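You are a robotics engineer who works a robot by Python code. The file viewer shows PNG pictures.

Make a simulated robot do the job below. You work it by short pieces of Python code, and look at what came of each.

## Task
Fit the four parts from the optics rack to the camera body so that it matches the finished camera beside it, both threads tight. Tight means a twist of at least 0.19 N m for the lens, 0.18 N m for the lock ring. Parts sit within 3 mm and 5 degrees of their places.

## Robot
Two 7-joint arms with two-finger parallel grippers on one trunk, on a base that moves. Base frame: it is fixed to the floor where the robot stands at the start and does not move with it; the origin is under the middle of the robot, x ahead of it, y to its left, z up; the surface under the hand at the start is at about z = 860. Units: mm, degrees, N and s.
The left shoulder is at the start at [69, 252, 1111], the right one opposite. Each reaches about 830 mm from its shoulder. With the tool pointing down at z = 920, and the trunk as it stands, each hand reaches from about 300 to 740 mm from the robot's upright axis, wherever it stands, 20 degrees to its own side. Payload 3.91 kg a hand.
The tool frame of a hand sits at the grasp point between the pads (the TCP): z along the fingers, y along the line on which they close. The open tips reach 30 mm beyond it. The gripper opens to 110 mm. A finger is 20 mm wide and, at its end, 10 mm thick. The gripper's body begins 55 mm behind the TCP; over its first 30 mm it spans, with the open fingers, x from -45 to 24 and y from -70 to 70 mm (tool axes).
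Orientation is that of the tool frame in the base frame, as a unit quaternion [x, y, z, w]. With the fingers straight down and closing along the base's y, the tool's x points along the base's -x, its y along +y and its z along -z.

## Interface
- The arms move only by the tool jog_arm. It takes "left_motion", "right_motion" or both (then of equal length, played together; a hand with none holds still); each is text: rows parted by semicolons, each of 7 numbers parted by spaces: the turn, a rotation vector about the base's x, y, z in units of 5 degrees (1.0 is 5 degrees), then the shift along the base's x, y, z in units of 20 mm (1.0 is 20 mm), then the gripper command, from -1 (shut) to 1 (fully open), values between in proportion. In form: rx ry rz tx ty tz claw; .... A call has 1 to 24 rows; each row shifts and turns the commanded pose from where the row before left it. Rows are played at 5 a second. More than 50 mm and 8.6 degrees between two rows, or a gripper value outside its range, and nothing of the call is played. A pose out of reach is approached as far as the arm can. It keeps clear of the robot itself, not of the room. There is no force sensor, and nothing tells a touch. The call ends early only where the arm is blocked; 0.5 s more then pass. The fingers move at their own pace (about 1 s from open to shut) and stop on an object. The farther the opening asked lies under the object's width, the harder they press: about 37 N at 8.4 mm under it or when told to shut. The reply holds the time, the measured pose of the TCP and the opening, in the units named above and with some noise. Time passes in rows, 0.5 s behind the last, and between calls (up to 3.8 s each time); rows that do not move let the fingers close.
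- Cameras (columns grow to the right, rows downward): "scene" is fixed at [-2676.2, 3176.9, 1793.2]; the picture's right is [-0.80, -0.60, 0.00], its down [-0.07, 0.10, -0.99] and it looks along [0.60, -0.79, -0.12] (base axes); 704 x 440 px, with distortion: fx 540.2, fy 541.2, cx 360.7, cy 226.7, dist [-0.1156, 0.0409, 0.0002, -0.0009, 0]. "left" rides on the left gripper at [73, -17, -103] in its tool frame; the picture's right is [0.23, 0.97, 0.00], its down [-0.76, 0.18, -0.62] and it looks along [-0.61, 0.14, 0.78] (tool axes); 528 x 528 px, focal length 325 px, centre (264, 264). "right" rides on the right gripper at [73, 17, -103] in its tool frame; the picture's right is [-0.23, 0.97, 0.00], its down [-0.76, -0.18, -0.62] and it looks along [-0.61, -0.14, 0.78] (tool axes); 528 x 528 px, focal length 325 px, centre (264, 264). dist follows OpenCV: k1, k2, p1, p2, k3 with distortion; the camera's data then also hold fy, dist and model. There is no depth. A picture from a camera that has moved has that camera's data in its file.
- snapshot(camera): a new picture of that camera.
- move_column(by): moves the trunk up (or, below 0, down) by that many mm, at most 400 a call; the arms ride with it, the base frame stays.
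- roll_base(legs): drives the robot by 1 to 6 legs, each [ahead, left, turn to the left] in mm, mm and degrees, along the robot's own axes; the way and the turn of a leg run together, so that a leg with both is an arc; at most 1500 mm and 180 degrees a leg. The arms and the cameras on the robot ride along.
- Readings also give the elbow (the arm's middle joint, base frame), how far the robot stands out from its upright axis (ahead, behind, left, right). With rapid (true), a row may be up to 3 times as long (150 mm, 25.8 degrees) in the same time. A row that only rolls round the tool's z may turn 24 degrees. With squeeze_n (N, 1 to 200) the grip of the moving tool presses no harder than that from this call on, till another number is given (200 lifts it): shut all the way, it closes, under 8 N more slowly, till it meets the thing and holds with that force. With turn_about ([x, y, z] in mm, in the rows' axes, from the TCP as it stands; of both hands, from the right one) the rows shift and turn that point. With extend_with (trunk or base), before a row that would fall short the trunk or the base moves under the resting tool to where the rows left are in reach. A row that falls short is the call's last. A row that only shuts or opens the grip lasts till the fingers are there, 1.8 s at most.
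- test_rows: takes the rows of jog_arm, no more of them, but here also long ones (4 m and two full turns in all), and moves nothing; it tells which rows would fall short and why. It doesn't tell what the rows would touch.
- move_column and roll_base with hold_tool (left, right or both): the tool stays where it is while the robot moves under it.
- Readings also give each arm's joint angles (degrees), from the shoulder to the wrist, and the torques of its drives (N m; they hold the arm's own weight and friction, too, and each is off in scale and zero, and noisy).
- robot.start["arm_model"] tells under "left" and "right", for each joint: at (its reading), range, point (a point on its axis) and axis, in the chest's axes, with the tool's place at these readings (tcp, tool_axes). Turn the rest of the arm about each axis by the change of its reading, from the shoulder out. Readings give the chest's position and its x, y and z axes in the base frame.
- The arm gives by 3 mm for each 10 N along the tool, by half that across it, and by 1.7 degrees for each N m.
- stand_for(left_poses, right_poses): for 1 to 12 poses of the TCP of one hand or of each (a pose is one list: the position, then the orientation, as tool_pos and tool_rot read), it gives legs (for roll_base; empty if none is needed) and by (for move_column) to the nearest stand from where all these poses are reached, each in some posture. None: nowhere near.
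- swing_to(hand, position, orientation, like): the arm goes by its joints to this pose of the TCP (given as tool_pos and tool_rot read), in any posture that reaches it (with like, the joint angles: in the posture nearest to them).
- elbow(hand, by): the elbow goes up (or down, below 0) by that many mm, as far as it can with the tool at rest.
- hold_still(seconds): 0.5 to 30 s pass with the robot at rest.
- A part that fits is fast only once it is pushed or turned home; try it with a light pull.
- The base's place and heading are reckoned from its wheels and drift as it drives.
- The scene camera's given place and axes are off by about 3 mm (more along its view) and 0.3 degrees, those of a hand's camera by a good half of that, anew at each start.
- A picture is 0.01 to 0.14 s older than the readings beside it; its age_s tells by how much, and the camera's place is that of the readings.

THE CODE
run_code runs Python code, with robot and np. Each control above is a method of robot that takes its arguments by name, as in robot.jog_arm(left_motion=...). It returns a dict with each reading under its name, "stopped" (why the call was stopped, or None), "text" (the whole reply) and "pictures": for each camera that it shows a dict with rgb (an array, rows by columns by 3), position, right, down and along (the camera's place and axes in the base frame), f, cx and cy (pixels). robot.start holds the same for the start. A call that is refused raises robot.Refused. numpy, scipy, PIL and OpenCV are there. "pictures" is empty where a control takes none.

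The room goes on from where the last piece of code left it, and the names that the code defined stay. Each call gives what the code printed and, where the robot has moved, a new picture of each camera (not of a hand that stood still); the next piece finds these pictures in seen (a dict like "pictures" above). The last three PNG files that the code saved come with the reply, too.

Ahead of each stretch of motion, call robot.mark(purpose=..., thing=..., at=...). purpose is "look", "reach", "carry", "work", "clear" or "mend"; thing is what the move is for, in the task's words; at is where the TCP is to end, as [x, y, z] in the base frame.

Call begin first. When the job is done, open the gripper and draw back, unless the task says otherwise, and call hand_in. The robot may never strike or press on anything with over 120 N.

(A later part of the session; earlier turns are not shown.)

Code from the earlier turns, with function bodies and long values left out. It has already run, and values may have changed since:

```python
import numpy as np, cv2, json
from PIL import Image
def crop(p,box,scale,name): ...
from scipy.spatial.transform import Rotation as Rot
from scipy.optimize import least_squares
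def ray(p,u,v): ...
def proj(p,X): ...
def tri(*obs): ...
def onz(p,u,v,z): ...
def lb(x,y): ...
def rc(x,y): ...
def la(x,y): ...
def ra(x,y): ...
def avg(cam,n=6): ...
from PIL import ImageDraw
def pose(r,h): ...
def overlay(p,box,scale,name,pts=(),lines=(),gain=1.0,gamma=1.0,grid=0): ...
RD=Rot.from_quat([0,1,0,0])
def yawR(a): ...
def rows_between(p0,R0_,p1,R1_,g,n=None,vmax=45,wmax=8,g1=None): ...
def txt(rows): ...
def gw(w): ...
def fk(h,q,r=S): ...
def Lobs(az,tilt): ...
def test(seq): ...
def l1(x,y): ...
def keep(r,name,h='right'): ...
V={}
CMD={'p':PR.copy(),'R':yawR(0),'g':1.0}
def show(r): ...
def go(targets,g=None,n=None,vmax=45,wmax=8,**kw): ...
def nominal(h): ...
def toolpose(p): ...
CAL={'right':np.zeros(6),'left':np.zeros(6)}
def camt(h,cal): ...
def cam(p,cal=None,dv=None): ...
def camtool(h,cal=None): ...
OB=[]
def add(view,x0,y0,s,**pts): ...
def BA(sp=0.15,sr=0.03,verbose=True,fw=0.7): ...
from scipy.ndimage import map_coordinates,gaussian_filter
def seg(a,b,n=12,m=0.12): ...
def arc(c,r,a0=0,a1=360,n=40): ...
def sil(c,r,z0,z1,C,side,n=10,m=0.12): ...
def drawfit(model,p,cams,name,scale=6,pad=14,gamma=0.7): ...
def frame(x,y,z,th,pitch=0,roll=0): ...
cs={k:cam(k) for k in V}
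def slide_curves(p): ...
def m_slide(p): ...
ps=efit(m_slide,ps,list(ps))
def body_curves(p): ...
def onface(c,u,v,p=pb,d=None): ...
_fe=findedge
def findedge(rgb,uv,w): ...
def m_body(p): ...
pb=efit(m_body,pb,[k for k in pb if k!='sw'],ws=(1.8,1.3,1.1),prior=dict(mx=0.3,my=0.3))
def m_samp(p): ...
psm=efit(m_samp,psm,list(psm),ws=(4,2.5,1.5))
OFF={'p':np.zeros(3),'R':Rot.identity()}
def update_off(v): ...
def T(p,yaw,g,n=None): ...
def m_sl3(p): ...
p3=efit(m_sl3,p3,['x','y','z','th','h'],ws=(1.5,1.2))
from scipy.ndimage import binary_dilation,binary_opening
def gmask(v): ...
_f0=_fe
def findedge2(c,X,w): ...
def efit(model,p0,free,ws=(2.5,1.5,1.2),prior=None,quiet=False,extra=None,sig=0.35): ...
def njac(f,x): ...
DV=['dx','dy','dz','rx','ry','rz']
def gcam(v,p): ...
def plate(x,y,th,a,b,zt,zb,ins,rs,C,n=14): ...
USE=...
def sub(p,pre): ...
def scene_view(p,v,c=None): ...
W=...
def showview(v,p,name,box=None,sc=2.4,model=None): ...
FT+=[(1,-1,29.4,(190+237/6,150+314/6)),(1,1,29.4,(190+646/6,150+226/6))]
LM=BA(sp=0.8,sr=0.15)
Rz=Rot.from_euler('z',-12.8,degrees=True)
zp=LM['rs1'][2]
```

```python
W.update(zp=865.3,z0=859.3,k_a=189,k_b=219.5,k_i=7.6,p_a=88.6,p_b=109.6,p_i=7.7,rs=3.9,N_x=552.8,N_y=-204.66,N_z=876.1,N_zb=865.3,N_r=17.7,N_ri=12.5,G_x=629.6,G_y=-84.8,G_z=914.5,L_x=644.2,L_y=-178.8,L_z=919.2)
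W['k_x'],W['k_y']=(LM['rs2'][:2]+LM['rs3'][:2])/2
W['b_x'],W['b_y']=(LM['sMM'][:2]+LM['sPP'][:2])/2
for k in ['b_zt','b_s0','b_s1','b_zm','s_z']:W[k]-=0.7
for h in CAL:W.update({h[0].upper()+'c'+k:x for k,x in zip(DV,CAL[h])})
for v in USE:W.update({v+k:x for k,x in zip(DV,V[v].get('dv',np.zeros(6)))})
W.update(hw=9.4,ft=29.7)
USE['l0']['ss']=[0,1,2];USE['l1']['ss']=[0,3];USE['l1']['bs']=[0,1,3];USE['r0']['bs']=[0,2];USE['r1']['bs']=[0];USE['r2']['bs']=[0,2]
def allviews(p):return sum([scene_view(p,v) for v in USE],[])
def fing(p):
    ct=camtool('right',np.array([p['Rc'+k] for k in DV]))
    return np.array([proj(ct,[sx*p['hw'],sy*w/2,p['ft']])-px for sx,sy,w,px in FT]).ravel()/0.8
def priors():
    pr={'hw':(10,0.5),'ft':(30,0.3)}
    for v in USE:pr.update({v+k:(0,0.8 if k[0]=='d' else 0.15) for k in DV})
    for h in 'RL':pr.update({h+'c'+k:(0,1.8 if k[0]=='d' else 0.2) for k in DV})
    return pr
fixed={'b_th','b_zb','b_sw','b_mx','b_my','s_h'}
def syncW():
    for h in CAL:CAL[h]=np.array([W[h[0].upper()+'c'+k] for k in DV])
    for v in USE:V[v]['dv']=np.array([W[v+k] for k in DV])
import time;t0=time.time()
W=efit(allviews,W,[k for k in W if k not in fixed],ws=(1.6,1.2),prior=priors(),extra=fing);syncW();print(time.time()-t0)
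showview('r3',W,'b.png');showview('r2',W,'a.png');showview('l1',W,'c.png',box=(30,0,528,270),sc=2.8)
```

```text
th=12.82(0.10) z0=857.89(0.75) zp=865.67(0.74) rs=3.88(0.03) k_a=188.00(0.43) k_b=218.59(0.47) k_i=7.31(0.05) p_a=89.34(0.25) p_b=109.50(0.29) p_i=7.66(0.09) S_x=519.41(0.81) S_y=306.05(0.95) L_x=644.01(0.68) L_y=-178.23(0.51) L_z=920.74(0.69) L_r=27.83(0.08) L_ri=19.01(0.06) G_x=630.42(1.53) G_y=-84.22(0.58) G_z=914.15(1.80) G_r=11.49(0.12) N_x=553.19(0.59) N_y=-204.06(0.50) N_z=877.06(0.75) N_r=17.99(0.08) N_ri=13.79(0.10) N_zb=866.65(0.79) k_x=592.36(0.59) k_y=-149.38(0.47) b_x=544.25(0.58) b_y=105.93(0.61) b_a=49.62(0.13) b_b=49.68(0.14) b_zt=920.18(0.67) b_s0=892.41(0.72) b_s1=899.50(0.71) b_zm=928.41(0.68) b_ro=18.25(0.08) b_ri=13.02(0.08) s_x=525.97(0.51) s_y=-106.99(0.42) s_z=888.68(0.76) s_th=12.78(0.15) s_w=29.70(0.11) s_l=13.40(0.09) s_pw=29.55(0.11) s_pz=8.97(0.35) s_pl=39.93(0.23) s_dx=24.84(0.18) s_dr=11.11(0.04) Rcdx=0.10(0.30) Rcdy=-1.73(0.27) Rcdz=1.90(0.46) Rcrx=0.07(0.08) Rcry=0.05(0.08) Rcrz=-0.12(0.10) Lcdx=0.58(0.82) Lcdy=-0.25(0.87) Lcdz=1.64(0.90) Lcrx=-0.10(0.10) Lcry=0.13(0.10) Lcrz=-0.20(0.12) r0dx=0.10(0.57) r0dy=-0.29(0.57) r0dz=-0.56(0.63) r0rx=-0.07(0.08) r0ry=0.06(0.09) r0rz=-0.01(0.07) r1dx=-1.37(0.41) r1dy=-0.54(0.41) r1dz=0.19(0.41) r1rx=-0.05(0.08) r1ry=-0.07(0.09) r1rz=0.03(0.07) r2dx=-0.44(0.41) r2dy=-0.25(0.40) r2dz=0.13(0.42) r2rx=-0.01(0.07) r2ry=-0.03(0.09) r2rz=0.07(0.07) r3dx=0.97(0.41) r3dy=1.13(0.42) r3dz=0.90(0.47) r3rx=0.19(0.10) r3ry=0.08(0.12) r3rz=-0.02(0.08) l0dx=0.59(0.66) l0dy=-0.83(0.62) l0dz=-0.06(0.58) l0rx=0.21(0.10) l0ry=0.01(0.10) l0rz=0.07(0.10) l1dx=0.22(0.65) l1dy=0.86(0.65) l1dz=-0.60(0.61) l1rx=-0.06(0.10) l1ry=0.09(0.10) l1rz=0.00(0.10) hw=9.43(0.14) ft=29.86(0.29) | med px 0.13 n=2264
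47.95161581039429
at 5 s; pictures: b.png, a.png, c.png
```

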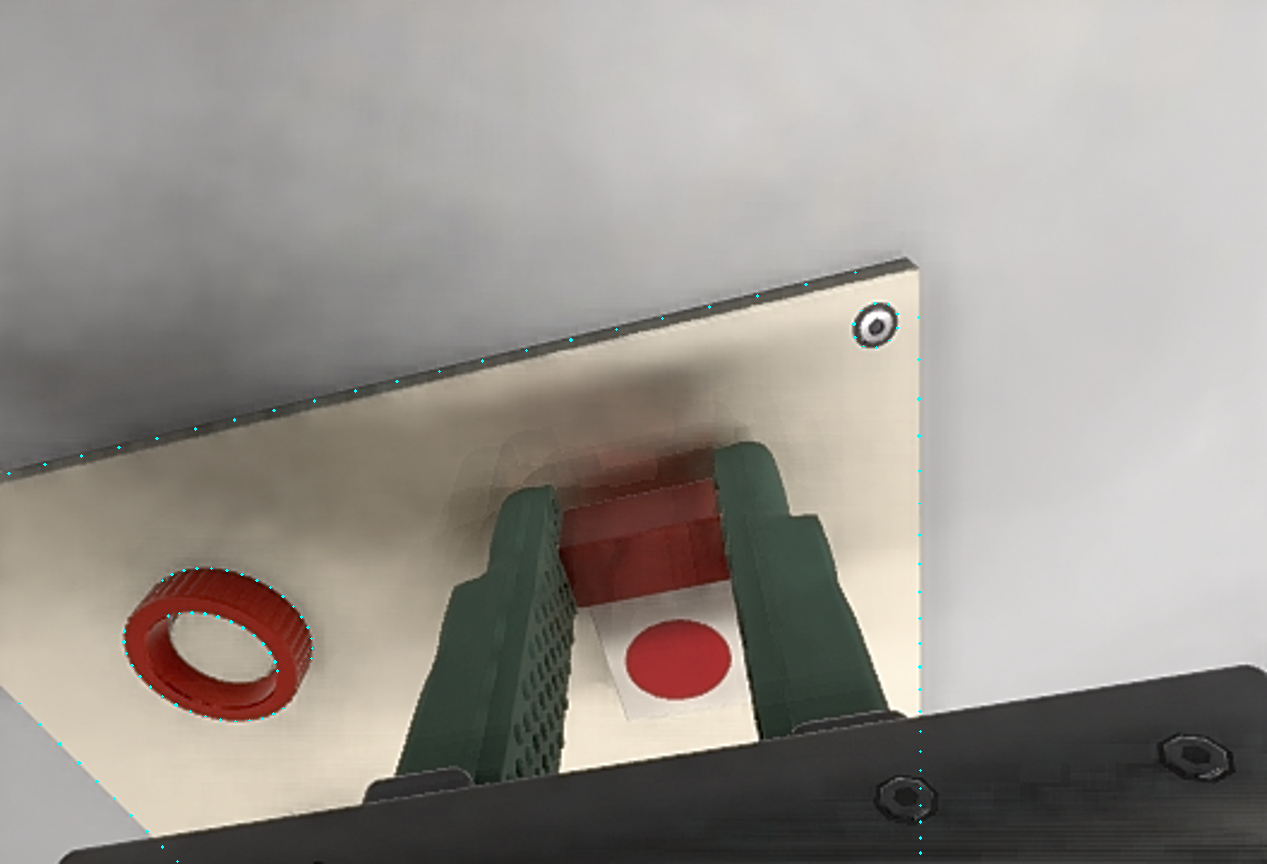

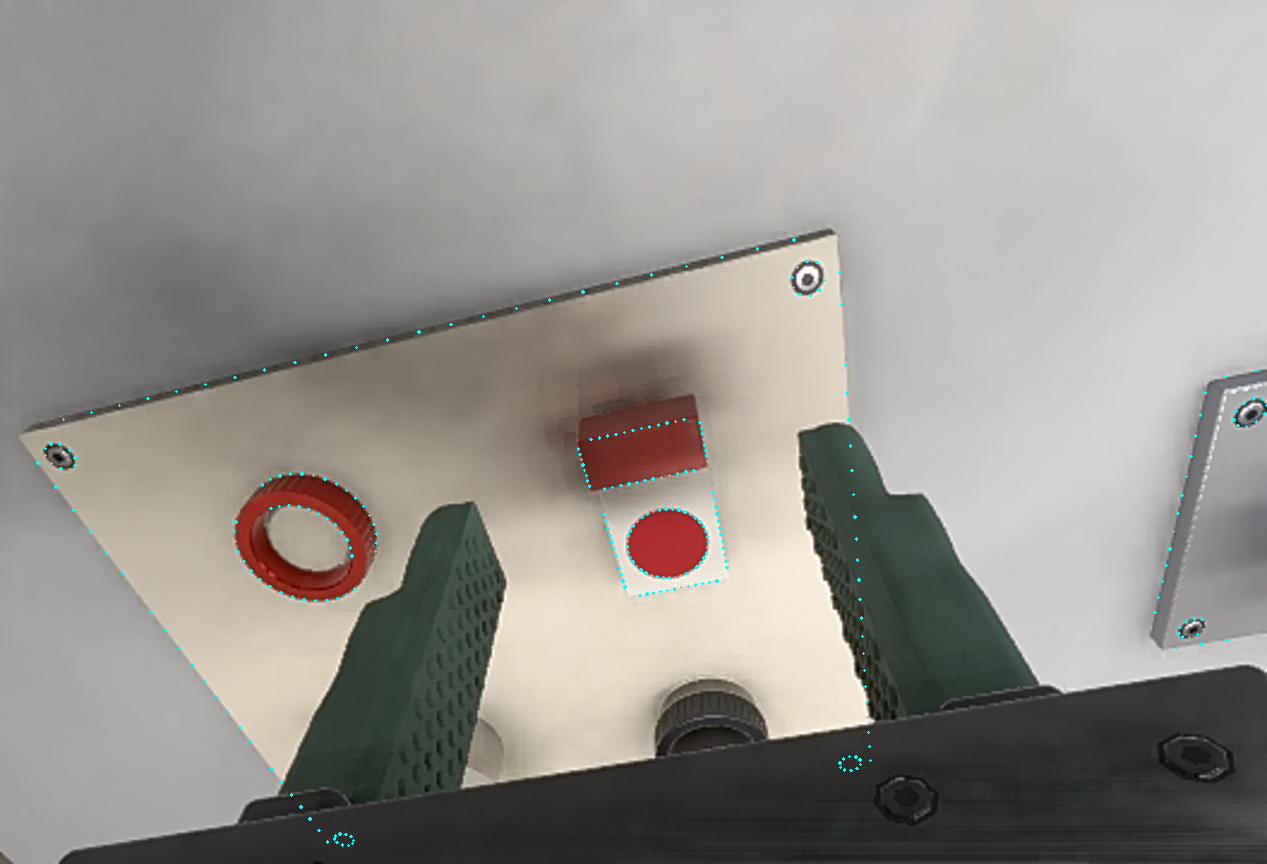

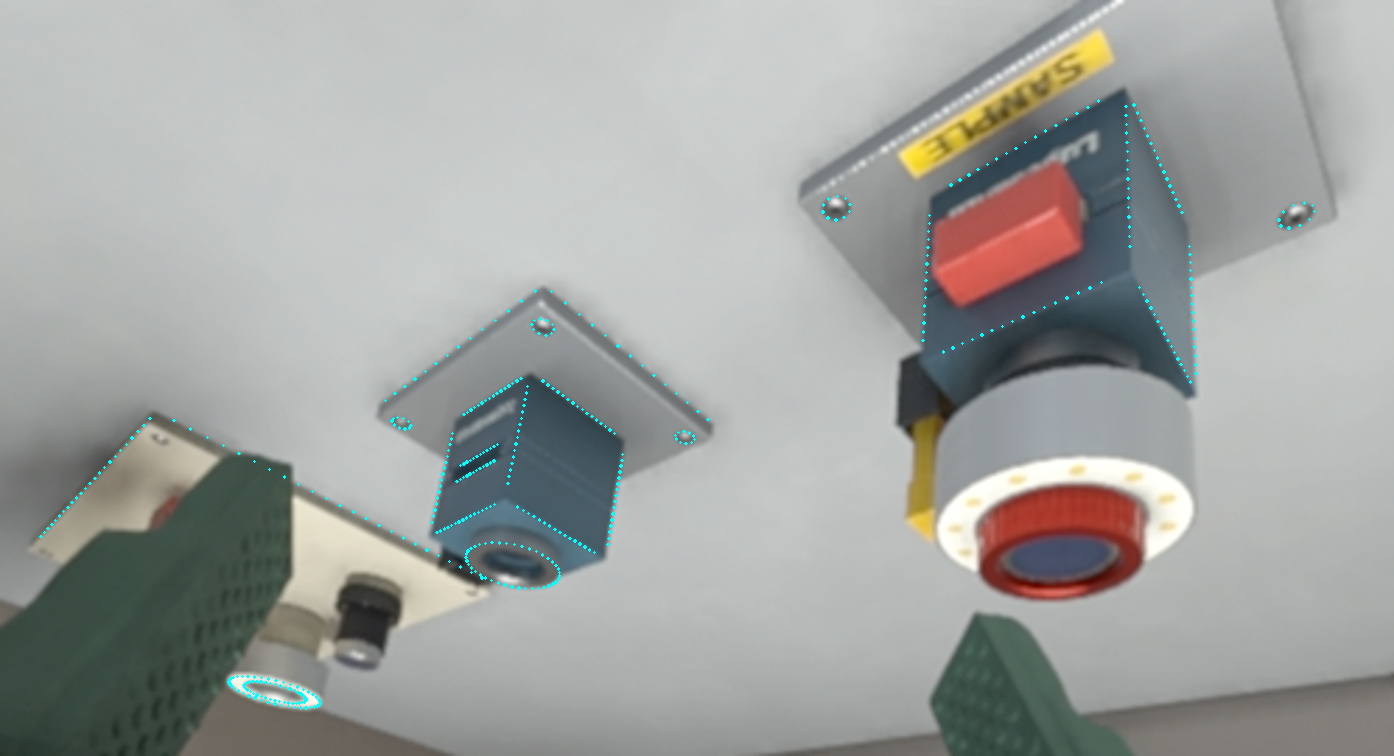

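```python
_sv=scene_view
def scene_view(p,v,c=None):
    c=c or gcam(v,p);out=_sv(p,v,c)
    if USE[v].get('near'):
        F=frame(p['k_x'],p['k_y'],0,p['th']);b=p['k_b']/2
        out+=[(c,F(seg([p['k_n'],-b,p['zp']],[p['k_n'],b,p['zp']],24,0.04))),(c,F(seg([p['k_m'],-b,p['z0']],[p['k_m'],b,p['z0']],24,0.04)))]
    return out
for v in ['r0','r1','r2','r3']:
    USE[v]['rack']=[e for e in USE[v]['rack'] if e[0]!=0];USE[v]['near']=v!='r0'
USE['l1']['rack']=[]
c=gcam('r3',W);K=np.array([W['k_x'],W['k_y'],0]);Rz=Rot.from_euler('z',-W['th'],degrees=True)
a=Rz.apply(onz(c,330+400/14,95+238/14,W['z0'])-K);b=Rz.apply(onz(c,330+400/14,95+306/14,W['zp'])-K);print(a,b)
W['k_m']=a[0];W['k_n']=b[0]
W=efit(allviews,W,[k for k in W if k not in fixed],ws=(1.2,),prior=priors(),extra=fing);syncW()
ps=sub(W,'s_');pb=sub(W,'b_');pb['th']=W['th'];pb['zb']=W['zp']
cs['r3']=gcam('r3',W)
p3=dict(ps);p3['pi']=0
p3=efit(m_sl3,p3,['x','y','th','h'],ws=(3,1.5))
p3b=efit(m_sl3,p3,['x','y','z','th','h'],ws=(1.5,1.2))
update_off('r3')
```

```text
[-94.43 101.44 857.89] [-94.87  99.75 865.67]
th=12.78(0.10) z0=857.21(0.76) zp=865.70(0.74) rs=3.88(0.03) k_a=188.58(0.43) k_b=218.73(0.47) k_i=7.48(0.06) p_a=88.61(0.26) p_b=108.75(0.29) p_i=7.31(0.10) S_x=519.58(0.81) S_y=305.87(0.95) L_x=644.35(0.69) L_y=-178.35(0.51) L_z=920.54(0.70) L_r=27.87(0.08) L_ri=19.02(0.06) G_x=630.21(1.50) G_y=-84.36(0.57) G_z=914.71(1.75) G_r=11.52(0.12) N_x=553.23(0.59) N_y=-204.07(0.50) N_z=877.05(0.75) N_r=18.00(0.08) N_ri=13.79(0.10) N_zb=866.65(0.78) k_x=592.31(0.59) k_y=-149.41(0.47) b_x=544.57(0.58) b_y=106.00(0.61) b_a=49.64(0.13) b_b=49.67(0.14) b_zt=920.15(0.67) b_s0=892.45(0.72) b_s1=899.54(0.71) b_zm=928.19(0.69) b_ro=18.26(0.08) b_ri=13.03(0.08) s_x=526.12(0.51) s_y=-106.95(0.42) s_z=888.55(0.76) s_th=12.71(0.14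) s_w=29.71(0.11) s_l=13.39(0.09) s_pw=29.60(0.11) s_pz=9.07(0.35) s_pl=40.02(0.23) s_dx=24.92(0.18) s_dr=11.11(0.04) Rcdx=0.14(0.30) Rcdy=-1.70(0.27) Rcdz=1.90(0.46) Rcrx=0.06(0.08) Rcry=0.03(0.08) Rcrz=-0.10(0.10) Lcdx=0.31(0.83) Lcdy=-0.14(0.87) Lcdz=1.98(0.90) Lcrx=-0.11(0.10) Lcry=0.13(0.10) Lcrz=-0.22(0.12) r0dx=0.03(0.57) r0dy=-0.35(0.57) r0dz=-0.55(0.62) r0rx=-0.05(0.08) r0ry=0.06(0.09) r0rz=-0.03(0.07) r1dx=-1.35(0.41) r1dy=-0.49(0.41) r1dz=0.17(0.41) r1rx=-0.04(0.08) r1ry=-0.10(0.09) r1rz=0.00(0.07) r2dx=-0.40(0.41) r2dy=-0.19(0.40) r2dz=0.16(0.42) r2rx=-0.02(0.07) r2ry=-0.02(0.09) r2rz=0.04(0.07) r3dx=0.92(0.41) r3dy=1.15(0.42) r3dz=0.94(0.47) r3rx=0.18(0.10) r3ry=0.08(0.11) r3rz=0.03(0.08) l0dx=0.65(0.66) l0dy=-0.66(0.62) l0dz=0.15(0.58) l0rx=0.16(0.10) l0ry=0.02(0.10) l0rz=0.03(0.10) l1dx=0.24(0.65) l1dy=0.65(0.65) l1dz=-0.83(0.61) l1rx=-0.06(0.10) l1ry=0.08(0.11) l1rz=0.07(0.10) hw=9.43(0.14) ft=29.85(0.29) k_m=-94.42(0.22) k_n=-94.75(0.21) | med px 0.12 n=2309
x=526.40(0.05) y=-107.84(0.14) th=13.12(0.32) h=14.55(0.14) | med px 0.27 n=102
x=525.22(0.18) y=-108.01(0.12) z=890.13(0.23) th=13.37(0.26) h=13.96(0.17) | med px 0.19 n=101
actual [ 516.6  -109.87  905.25] [-0.17 -0.12 12.8 ] off [ 1.24 -1.51  0.16] [-0.14  0.12  0.11]
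at 5 s; pictures: none, as the robot has not moved
```

```python
FB=frame(W['b_x'],W['b_y'],0,W['th']);TH=W['th']
def toB(X):return Rot.from_euler('z',-TH,degrees=True).apply(np.asarray(X)-[W['b_x'],W['b_y'],0])
OFF['p']=np.array([0.8,-1.1,0.15]);OFF['R']=Rot.from_rotvec([-0.05,0.1,0.05],degrees=True)
print(toB([516.6,-109.87,905.25]))
pre=FB([-81,0,925.2])
robot.mark(purpose='carry',thing='filter slide',at=list(pre))
r=go([T([516.2,-109.5,920],TH,-1,1),T(FB([-80,-205,940]),TH,-1,1),T(FB([-86,-40,936]),TH,-1,4),T(FB([-85,-5,927]),TH,-1,2),T(pre,TH,-1,1)])
keep(r,'r4');keep(r,'l2','left')
```

```text
[ -75.04 -204.34  905.25]
t 7.4 stopped None | pos [462.7, 89.2, 924.9] rot(err,yaw) [ 0.23 -0.03 12.86] w 29.2
   q [122.6, -1.5, -93.7, 82.6, -85.9, 86.5, -108.9] tau [23.25, -0.55, 12.27, -1.11, -0.09, -0.07, -0.07]
at 7 s; pictures: scene, right
```

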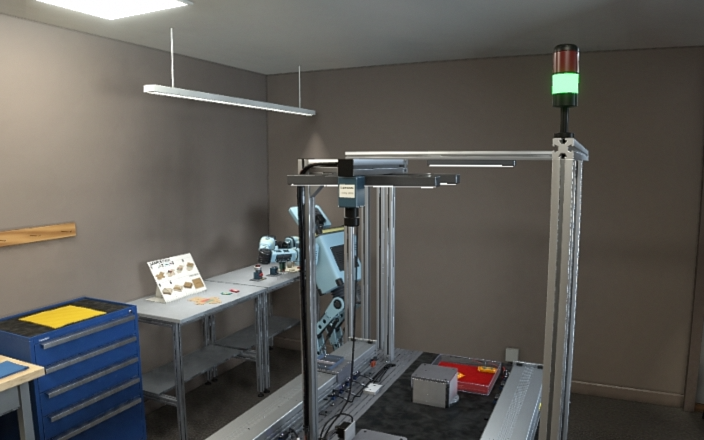

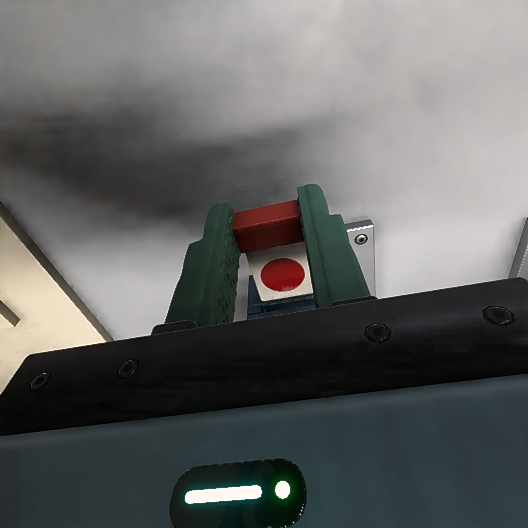

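```python
overlay(V['r4'],(215,185,385,335),7,'a.png',gamma=0.55)
overlay(V['l2'],(95,75,295,225),6,'b.png',gamma=0.7)
print(V['l2']['position'],V['l1']['position'],V['l2']['along']-V['l1']['along']);print(toolpose(V['r4'])[0],CMD['p'],pre)
```

```text
[ 309.5  335.  1090.2] [ 310.1  336.1 1090.9] [ 0.  0. -0.]
[464.37  88.9  924.58] [464.77  89.18 925.05] [465.57  88.08 925.2 ]
at 7 s; pictures: a.png, b.png
```

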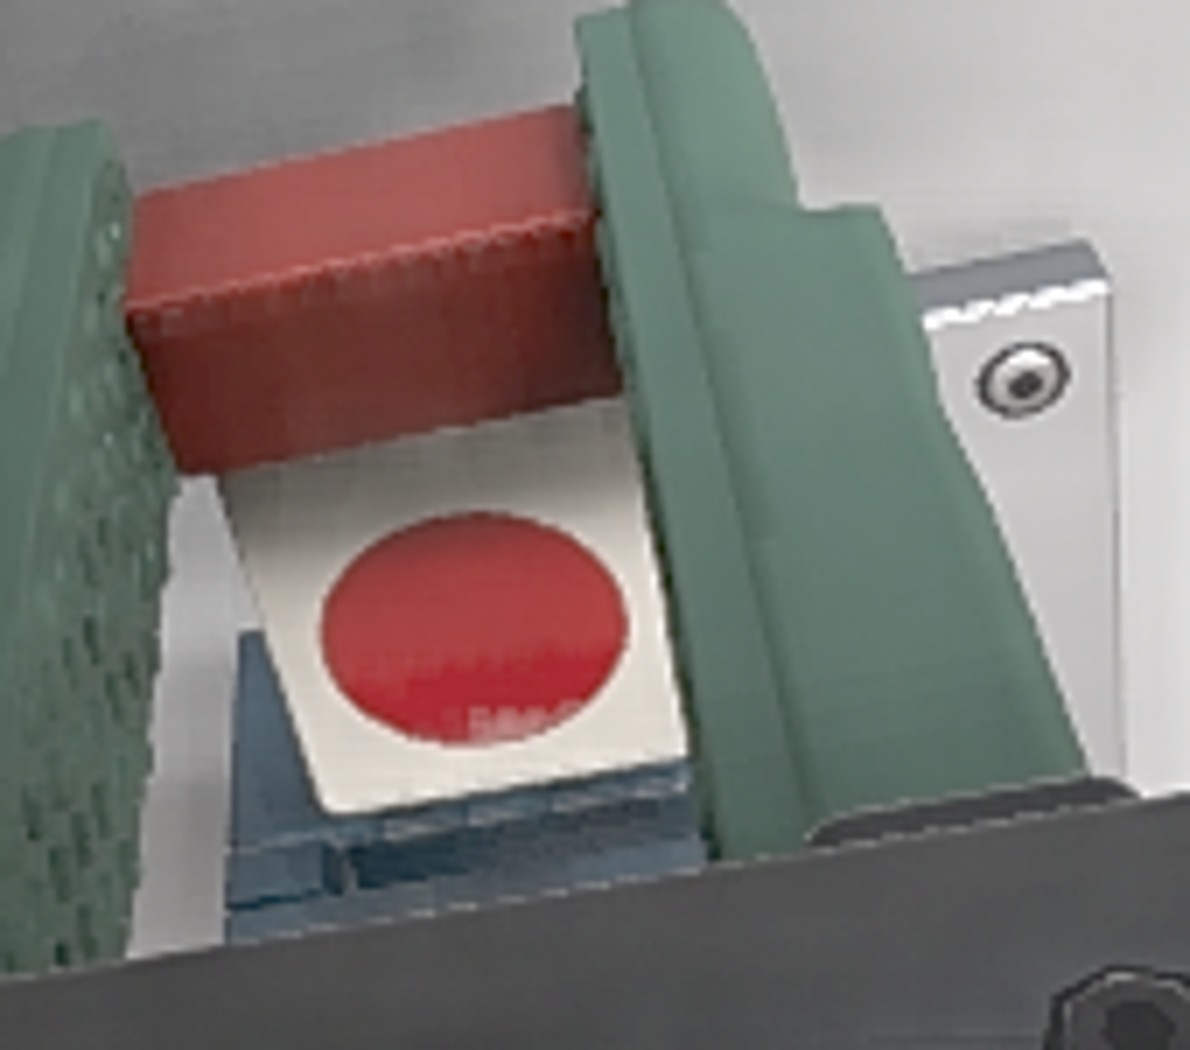

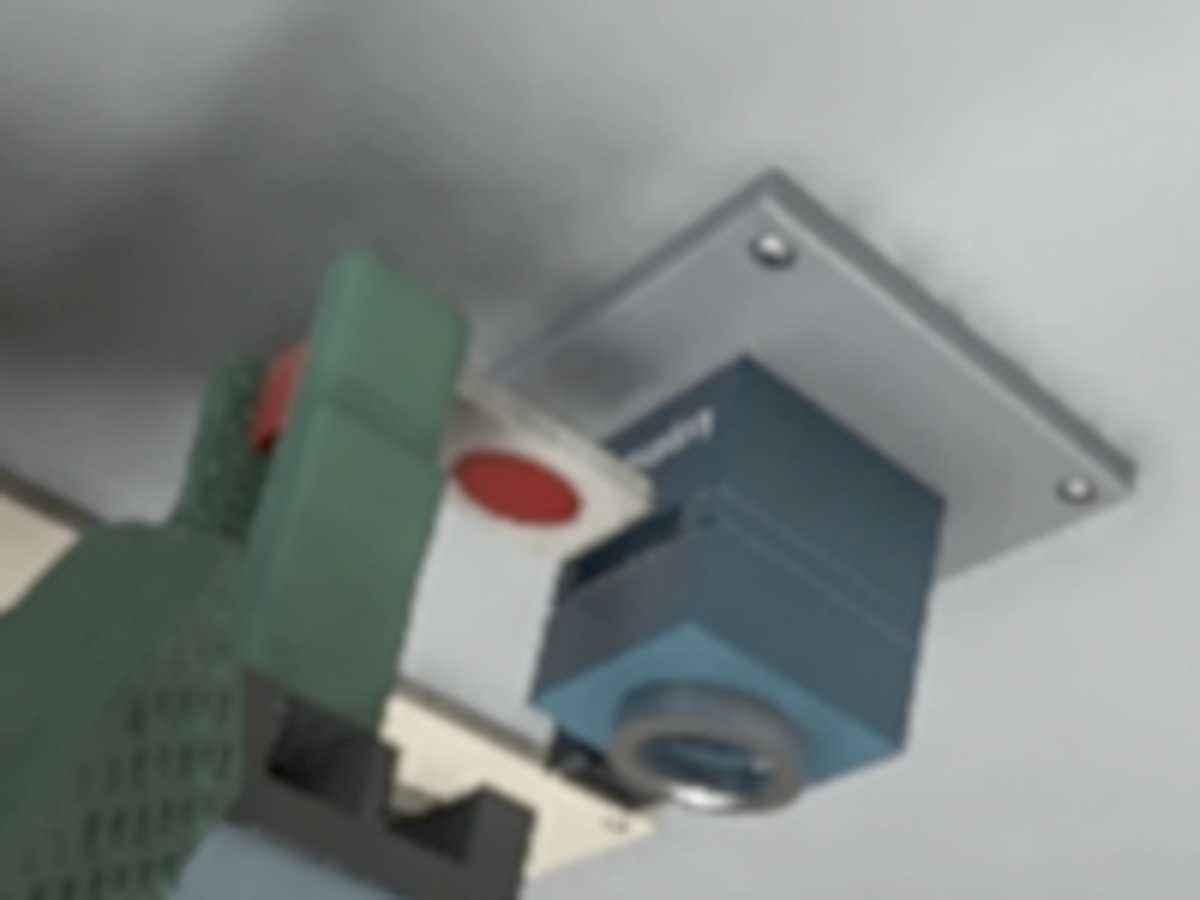

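```python
def vprior(vs):
    pr={}
    for v in vs:pr.update({v+k:(0,0.7 if k[0]=='d' else 0.15) for k in DV})
    return pr
def vinit(v,like=None):
    if like:
        c=cam(like);P,Rt=toolpose(V[v]);d=np.r_[c['P']-P,(c['Q']*Rt.inv()).as_rotvec(degrees=True)]
    else:d=np.zeros(6)
    return {v+k:x for k,x in zip(DV,d)}
U2={'r4':dict(rack=[(3,1)],bp=[(3,0)],bs=[1]),'l2':dict(bp=[(3,1)],bs=[1,3],body=['txm','typ','byp','vMP','vPP','s1','mo'],samp=['txm','typ','bxm','byp','vMM','vMP','vPP'],ss=[0,3])}
USE0=dict(USE);USE.update(U2)
def m4(p):
    c=gcam('r4',p);l=gcam('l2',p);out=scene_view(p,'r4',c)+scene_view(p,'l2',l)
    a=W['b_a']/2;b=W['b_b']/2
    out+=[(c,FB(seg([-a,-b,W['zp']],[-a,-b,902],12))),(c,FB(seg([-a,-b,W['zp']],[-a,-b+3.5,W['zp']],3,0.25))),(c,FB(seg([-a,-14,W['b_s1']],[-a,3,W['b_s1']],8)))]
    out+=[(c,FB(seg([-W['p_a']/2,33,W['z0']],[-W['p_a']/2,53,W['z0']],8)))]
    s=sub(p,'h_');C=slide_curves(s);Fh=frame(s['x'],s['y'],s['z'],s['th'],s['pi'],s['ro']);F=lambda X:FB(Fh(X))
    C['pRb']=seg([10,s['pw']/2,-s['pz']-s['t']],[s['pl'],s['pw']/2,-s['pz']-s['t']])
    out+=[(c,F(C[k])) for k in ['back','front','bot','pL','pE','dot']]+[(l,F(C[k])) for k in ['pE','dot','pRb']]+[(l,F(C['pL'][4:]))]
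    return out
p4=dict(W);p4.update(vinit('r4'));p4.update(vinit('l2','l1'));p4.update({'h_'+k:v for k,v in p3.items()});p4.update(h_x=-71.8,h_y=0.6,h_z=908,h_th=0,h_pi=0,h_ro=0,h_t=5)
fv=[v+k for v in U2 for k in DV]
pr=vprior(U2);pr.update(h_pi=(0,0.5),h_ro=(0,0.3),h_th=(0,0.4))
p4=efit(m4,p4,fv+['h_x','h_y','h_z','h_t'],ws=(3,2),prior=pr)
pr.update(h_pz=(9.1,0.5),h_pl=(40,0.4),h_dx=(24.9,0.3),h_pw=(29.6,0.2),h_dr=(11.1,0.1),h_l=(13.4,0.3))
p4=efit(m4,p4,fv+['h_x','h_y','h_z','h_t','h_th','h_pi','h_ro','h_pz','h_pl','h_dx','h_pw','h_dr','h_h','h_l'],ws=(1.5,1.2),prior=pr)
o=m4(p4)
showview('r4',p4,'a.png',box=(215,185,385,335),sc=7,model=[x for x in o if x[0]['v']=='r4'])
showview('l2',p4,'b.png',box=(145,100,295,225),sc=8,model=[x for x in o if x[0]['v']=='l2'])
c=gcam('r4',p4);print('TCP in body frame',toB(c['P']),(c['Q']*RD.inv()).as_euler('xyz',degrees=True),'cmd',toB(CMD['p']))
for x,y in [(352,889),(345,848),(330,893),(325,845),(228,855),(226,912),(690,790)]:print(onface(c,215+x/7,185+y/7,pb))
```

```text
r4dx=-0.19(0.14) r4dy=-1.12(0.14) r4dz=-0.71(0.17) r4rx=-0.03(0.05) r4ry=0.16(0.09) r4rz=-0.02(0.09) l2dx=0.16(0.23) l2dy=0.81(0.14) l2dz=-1.07(0.19) l2rx=0.00(0.03) l2ry=-0.16(0.08) l2rz=0.11(0.03) h_x=-72.28(0.15) h_y=0.06(0.10) h_z=907.22(0.15) h_t=5.42(0.18) | med px 0.18 n=497
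r4dx=0.08(0.16) r4dy=-1.04(0.15) r4dz=-0.92(0.17) r4rx=-0.10(0.06) r4ry=0.15(0.10) r4rz=0.00(0.09) l2dx=0.31(0.23) l2dy=0.87(0.14) l2dz=-0.94(0.19) l2rx=0.00(0.03) l2ry=-0.10(0.08) l2rz=0.09(0.03) h_x=-72.40(0.25) h_y=0.02(0.17) h_z=907.32(0.35) h_t=5.62(0.18) h_th=0.26(0.22) h_pi=0.09(0.31) h_ro=0.17(0.23) h_pz=8.88(0.33) h_pl=40.60(0.23) h_dx=24.64(0.20) h_pw=29.64(0.13) h_dr=11.19(0.04) h_h=14.27(0.22) h_l=13.14(0.09) | med px 0.12 n=509
TCP in body frame [-82.15   0.04 923.66] [ 0.24  0.03 12.67] cmd [-81.54   1.25 925.05]
[-24.82 -14.24 899.64]
[-24.82 -14.8  895.01]
[-24.82 -16.04 899.69]
[-24.82 -16.47 894.3 ]
[-24.82 -24.68 893.6 ]
[-24.82 -24.61 899.91]
[-24.82  13.38 894.91]
at 7 s; pictures: a.png, b.png
```

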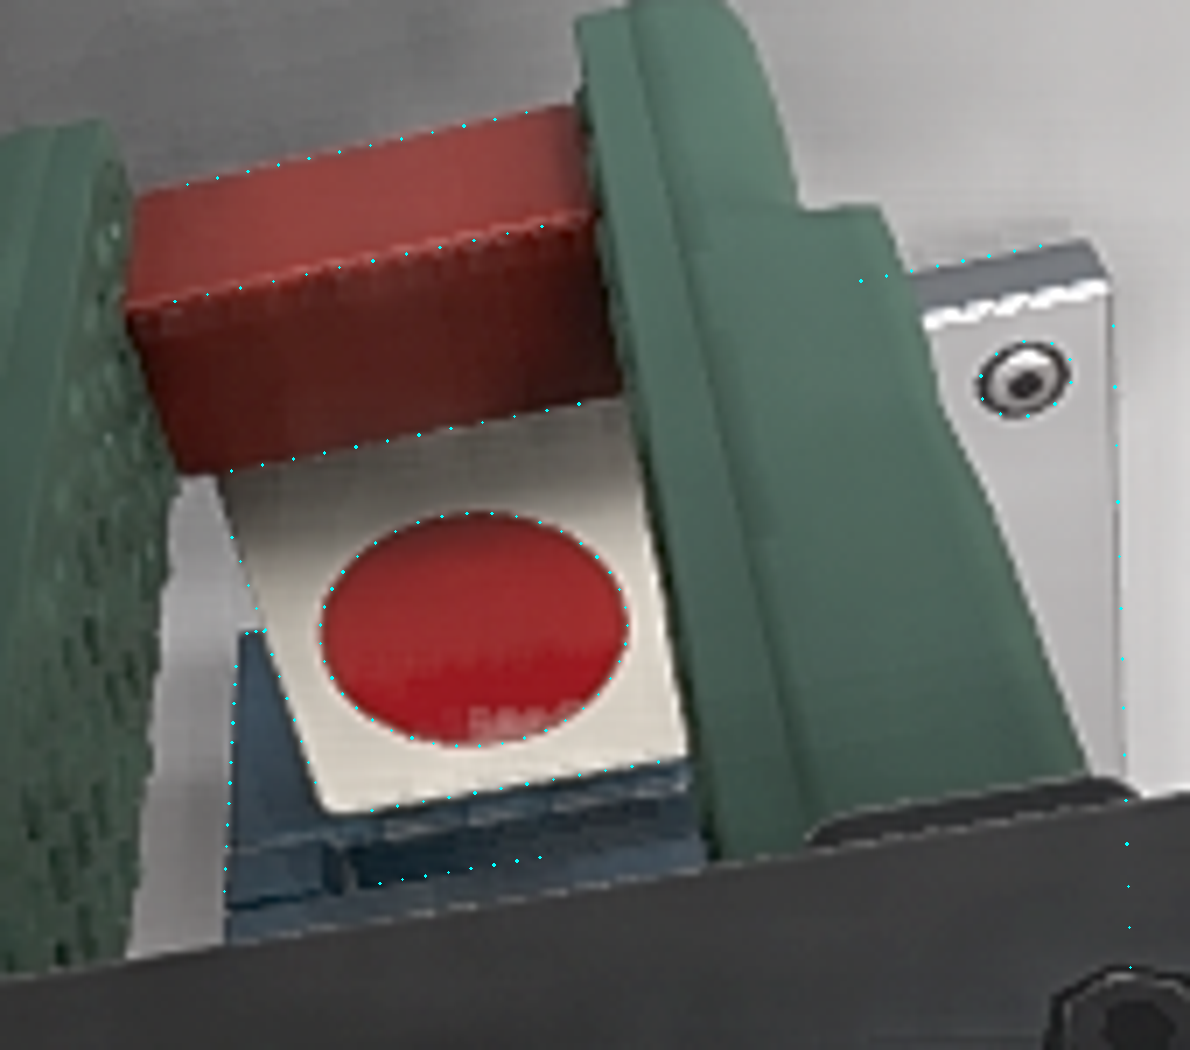

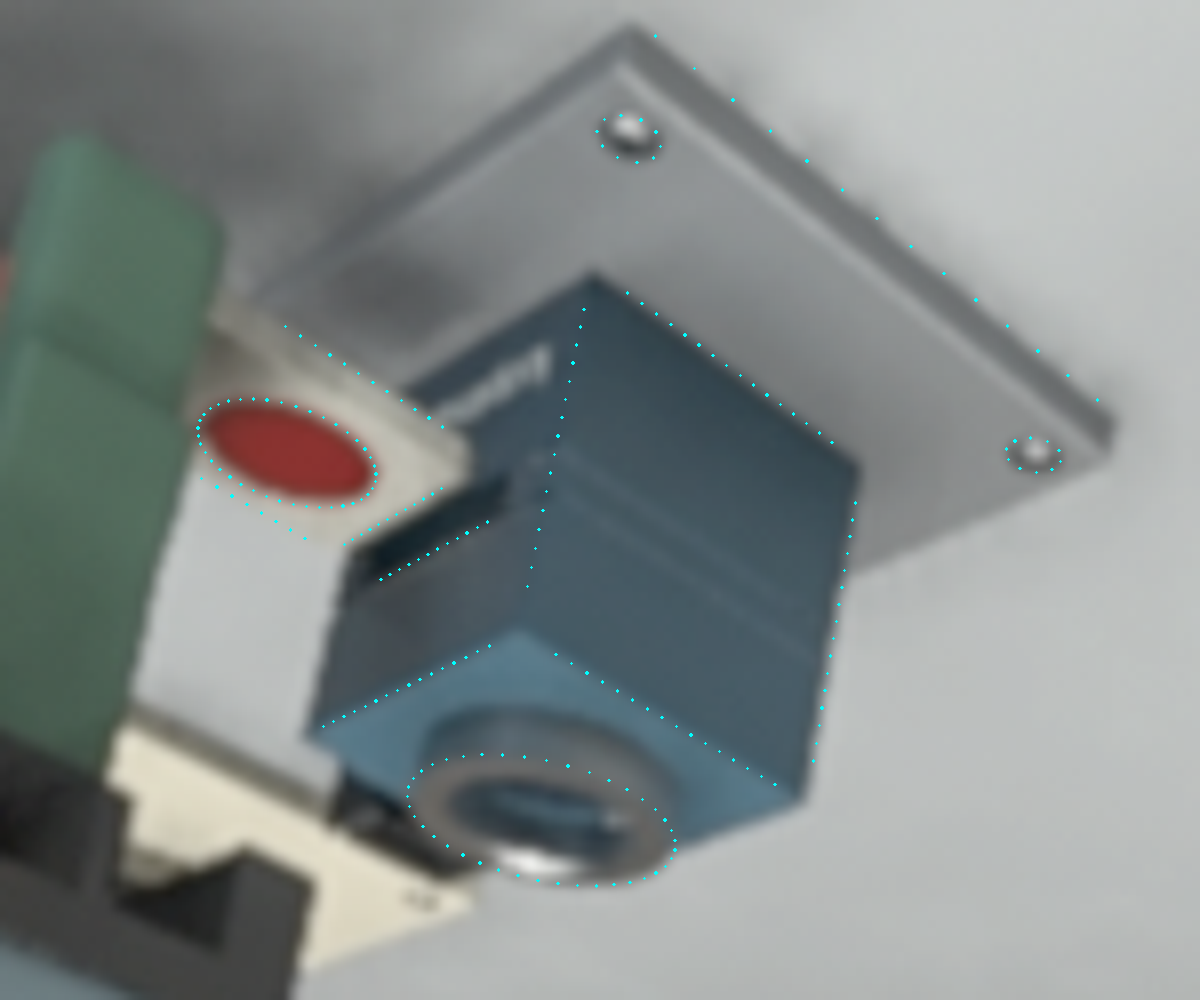

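```python
UV=Rot.from_euler('z',TH,degrees=True)
def rel(d,g=None,n=None,dyaw=0):
    return (CMD['p']+UV.apply(d),Rot.from_euler('z',dyaw,degrees=True)*CMD['R'],CMD['g'] if g is None else g)+((n,) if n else ())
def track_slide(vr,vl,guess,names=('a.png','b.png'),rcur=('back','front','bot','pL','dot'),lcur=('dot',)):
    USE[vr]=dict(U2['r4']);USE[vl]=dict(U2['l2']);USE[vl]['body']=['txm','typ','byp','vMP','vPP','mo']
    def m(p):
        c=gcam(vr,p);l=gcam(vl,p);out=scene_view(p,vr,c)+scene_view(p,vl,l)
        a=W['b_a']/2;b=W['b_b']/2
        out+=[(c,FB(seg([-a,-b,W['zp']],[-a,-b,915],12))),(c,FB(seg([-a,-b+4,W['b_zt']],[-a,10,W['b_zt']],12)))]
        s=sub(p,'h_');C=slide_curves(s);Fh=frame(s['x'],s['y'],s['z'],s['th'],s['pi'],s['ro']);F=lambda X:FB(Fh(X))
        lim=-a-guess['h_x']-1.5
        for cc,ks in((c,rcur),(l,lcur)):
            for k in ks:
                X=C[k];X=X[slide_curves(sub(p4,'h_'))[k][:,0]<lim]
                if len(X)>2:out.append((cc,F(X)))
        return out
    p=dict(p4);p.update(vinit(vr));p.update(vinit(vl,'l1'));p.update(guess)
    fv=[v+k for v in (vr,vl) for k in DV];pr=vprior((vr,vl));pr.update(h_pi=(0,0.5),h_ro=(0,0.3),h_th=(0,0.4),h_z=1,h_y=1)
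    p=efit(m,p,fv+['h_x','h_y','h_z'],ws=(4,2.5),prior=pr,quiet=True)
    p=efit(m,p,fv+['h_x','h_y','h_z','h_th','h_pi'],ws=(1.5,1.2),prior=pr)
    o=m(p)
    showview(vr,p,names[0],box=(195,165,405,335),sc=5,model=[x for x in o if x[0]['v']==vr])
    showview(vl,p,names[1],box=(135,100,295,225),sc=6,model=[x for x in o if x[0]['v']==vl])
    c=gcam(vr,p);print('TCP in body frame',toB(c['P']),(c['Q']*RD.inv()).as_euler('xyz',degrees=True),'cmd',toB(CMD['p']))
    return p
robot.mark(purpose='work',thing='filter slide',at=list(FB([-70,0,924.5])))
r=go([rel([4,-0.1,0.8],n=1),rel([12,-0.1,0.8],n=2)])
keep(r,'r5');keep(r,'l3','left')
p5=track_slide('r5','l3',dict(h_x=-60.4,h_z=908.1))
```

```text
t 8.5 stopped None | pos [476.0, 92.1, 924.9] rot(err,yaw) [ 0.21 -0.14 12.86] w 29.2
   q [122.5, -2.6, -93.6, 79.0, -86.0, 86.7, -111.5] tau [23.43, 1.32, 10.84, -0.96, -0.11, -0.02, -0.03]
r5dx=0.13(0.15) r5dy=-0.19(0.12) r5dz=-1.12(0.15) r5rx=-0.02(0.05) r5ry=0.12(0.10) r5rz=-0.13(0.09) l3dx=0.12(0.23) l3dy=0.83(0.14) l3dz=-1.03(0.19) l3rx=0.01(0.03) l3ry=-0.17(0.08) l3rz=0.08(0.03) h_x=-59.40(0.16) h_y=0.26(0.14) h_z=908.04(0.18) h_th=0.14(0.22) h_pi=0.02(0.17) | med px 0.10 n=434
TCP in body frame [-69.19   0.27 924.36] [ 0.22 -0.07 12.6 ] cmd [-69.54   1.15 925.85]
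at 8 s; pictures: scene, right, a.png, b.png
```

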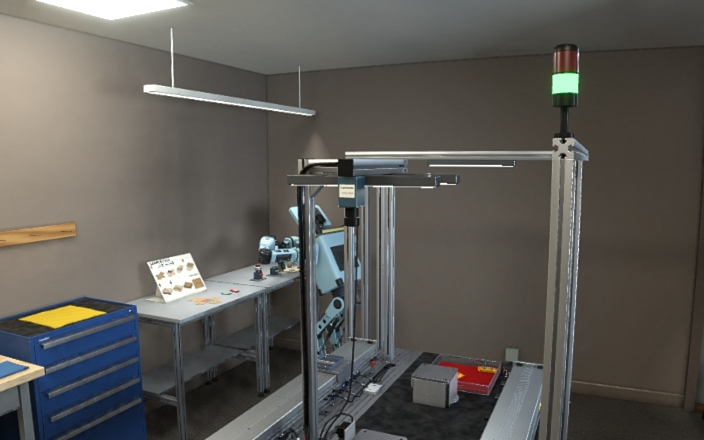

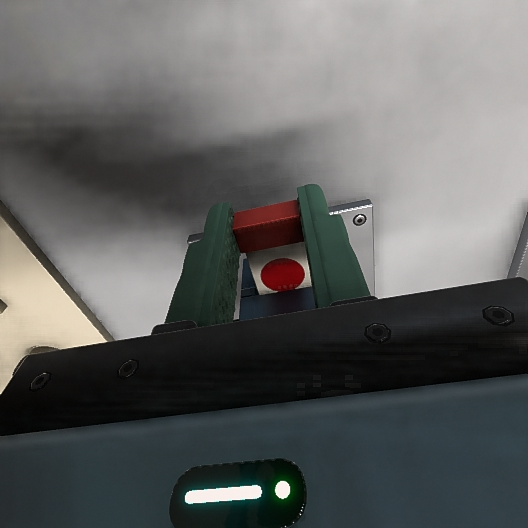

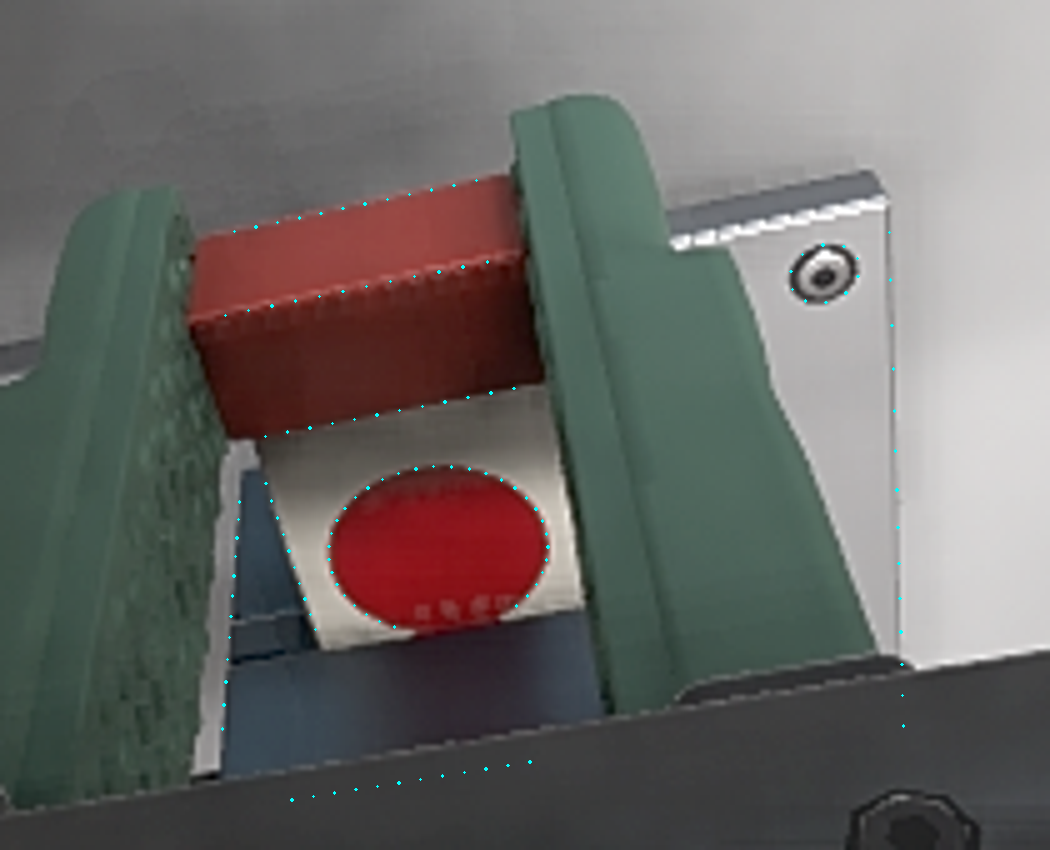

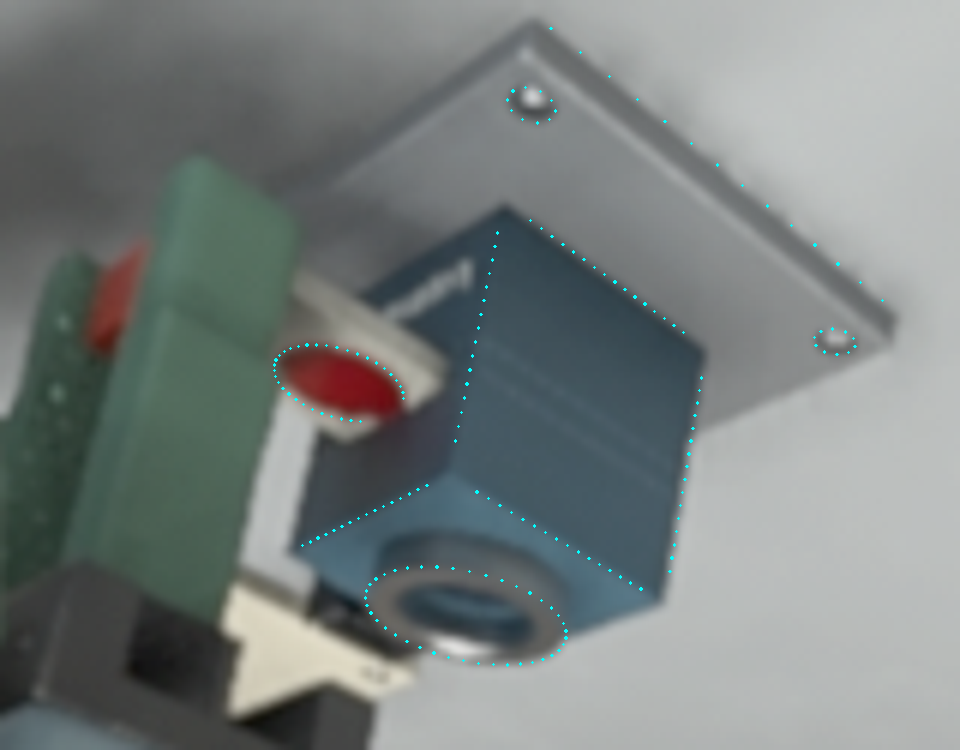

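```python
robot.mark(purpose='work',thing='filter slide',at=list(FB([-36,0,924.5])))
r=go([rel([26,-0.2,0],n=4),rel([34.3,-0.2,0],n=3)])
keep(r,'r6');keep(r,'l4','left')
p6=track_slide('r6','l4',dict(h_x=-26.4,h_z=908.1),rcur=('back','front','bot'),lcur=())
```

```text
t 10.2 stopped None | pos [508.5, 99.3, 925.6] rot(err,yaw) [ 0.24  0.09 12.63] w 29.2
   q [122.0, -5.8, -93.5, 68.6, -85.8, 87.4, -118.5] tau [25.03, 0.6, 10.96, -1.36, -0.46, -0.21, -0.08]
r6dx=-1.98(0.15) r6dy=-0.13(0.23) r6dz=-1.18(0.24) r6rx=-0.04(0.12) r6ry=0.13(0.10) r6rz=-0.08(0.09) l4dx=0.33(0.25) l4dy=0.77(0.14) l4dz=-1.17(0.20) l4rx=-0.01(0.04) l4ry=-0.15(0.08) l4rz=0.09(0.04) h_x=-26.98(0.32) h_y=0.02(1.00) h_z=909.70(0.51) h_th=0.03(0.25) h_pi=0.41(0.29) | med px 0.16 n=325
TCP in body frame [-35.82  -0.12 924.64] [ 0.24  0.14 12.55] cmd [-35.24   0.95 925.85]
at 10 s; pictures: scene, right, a.png, b.png
```

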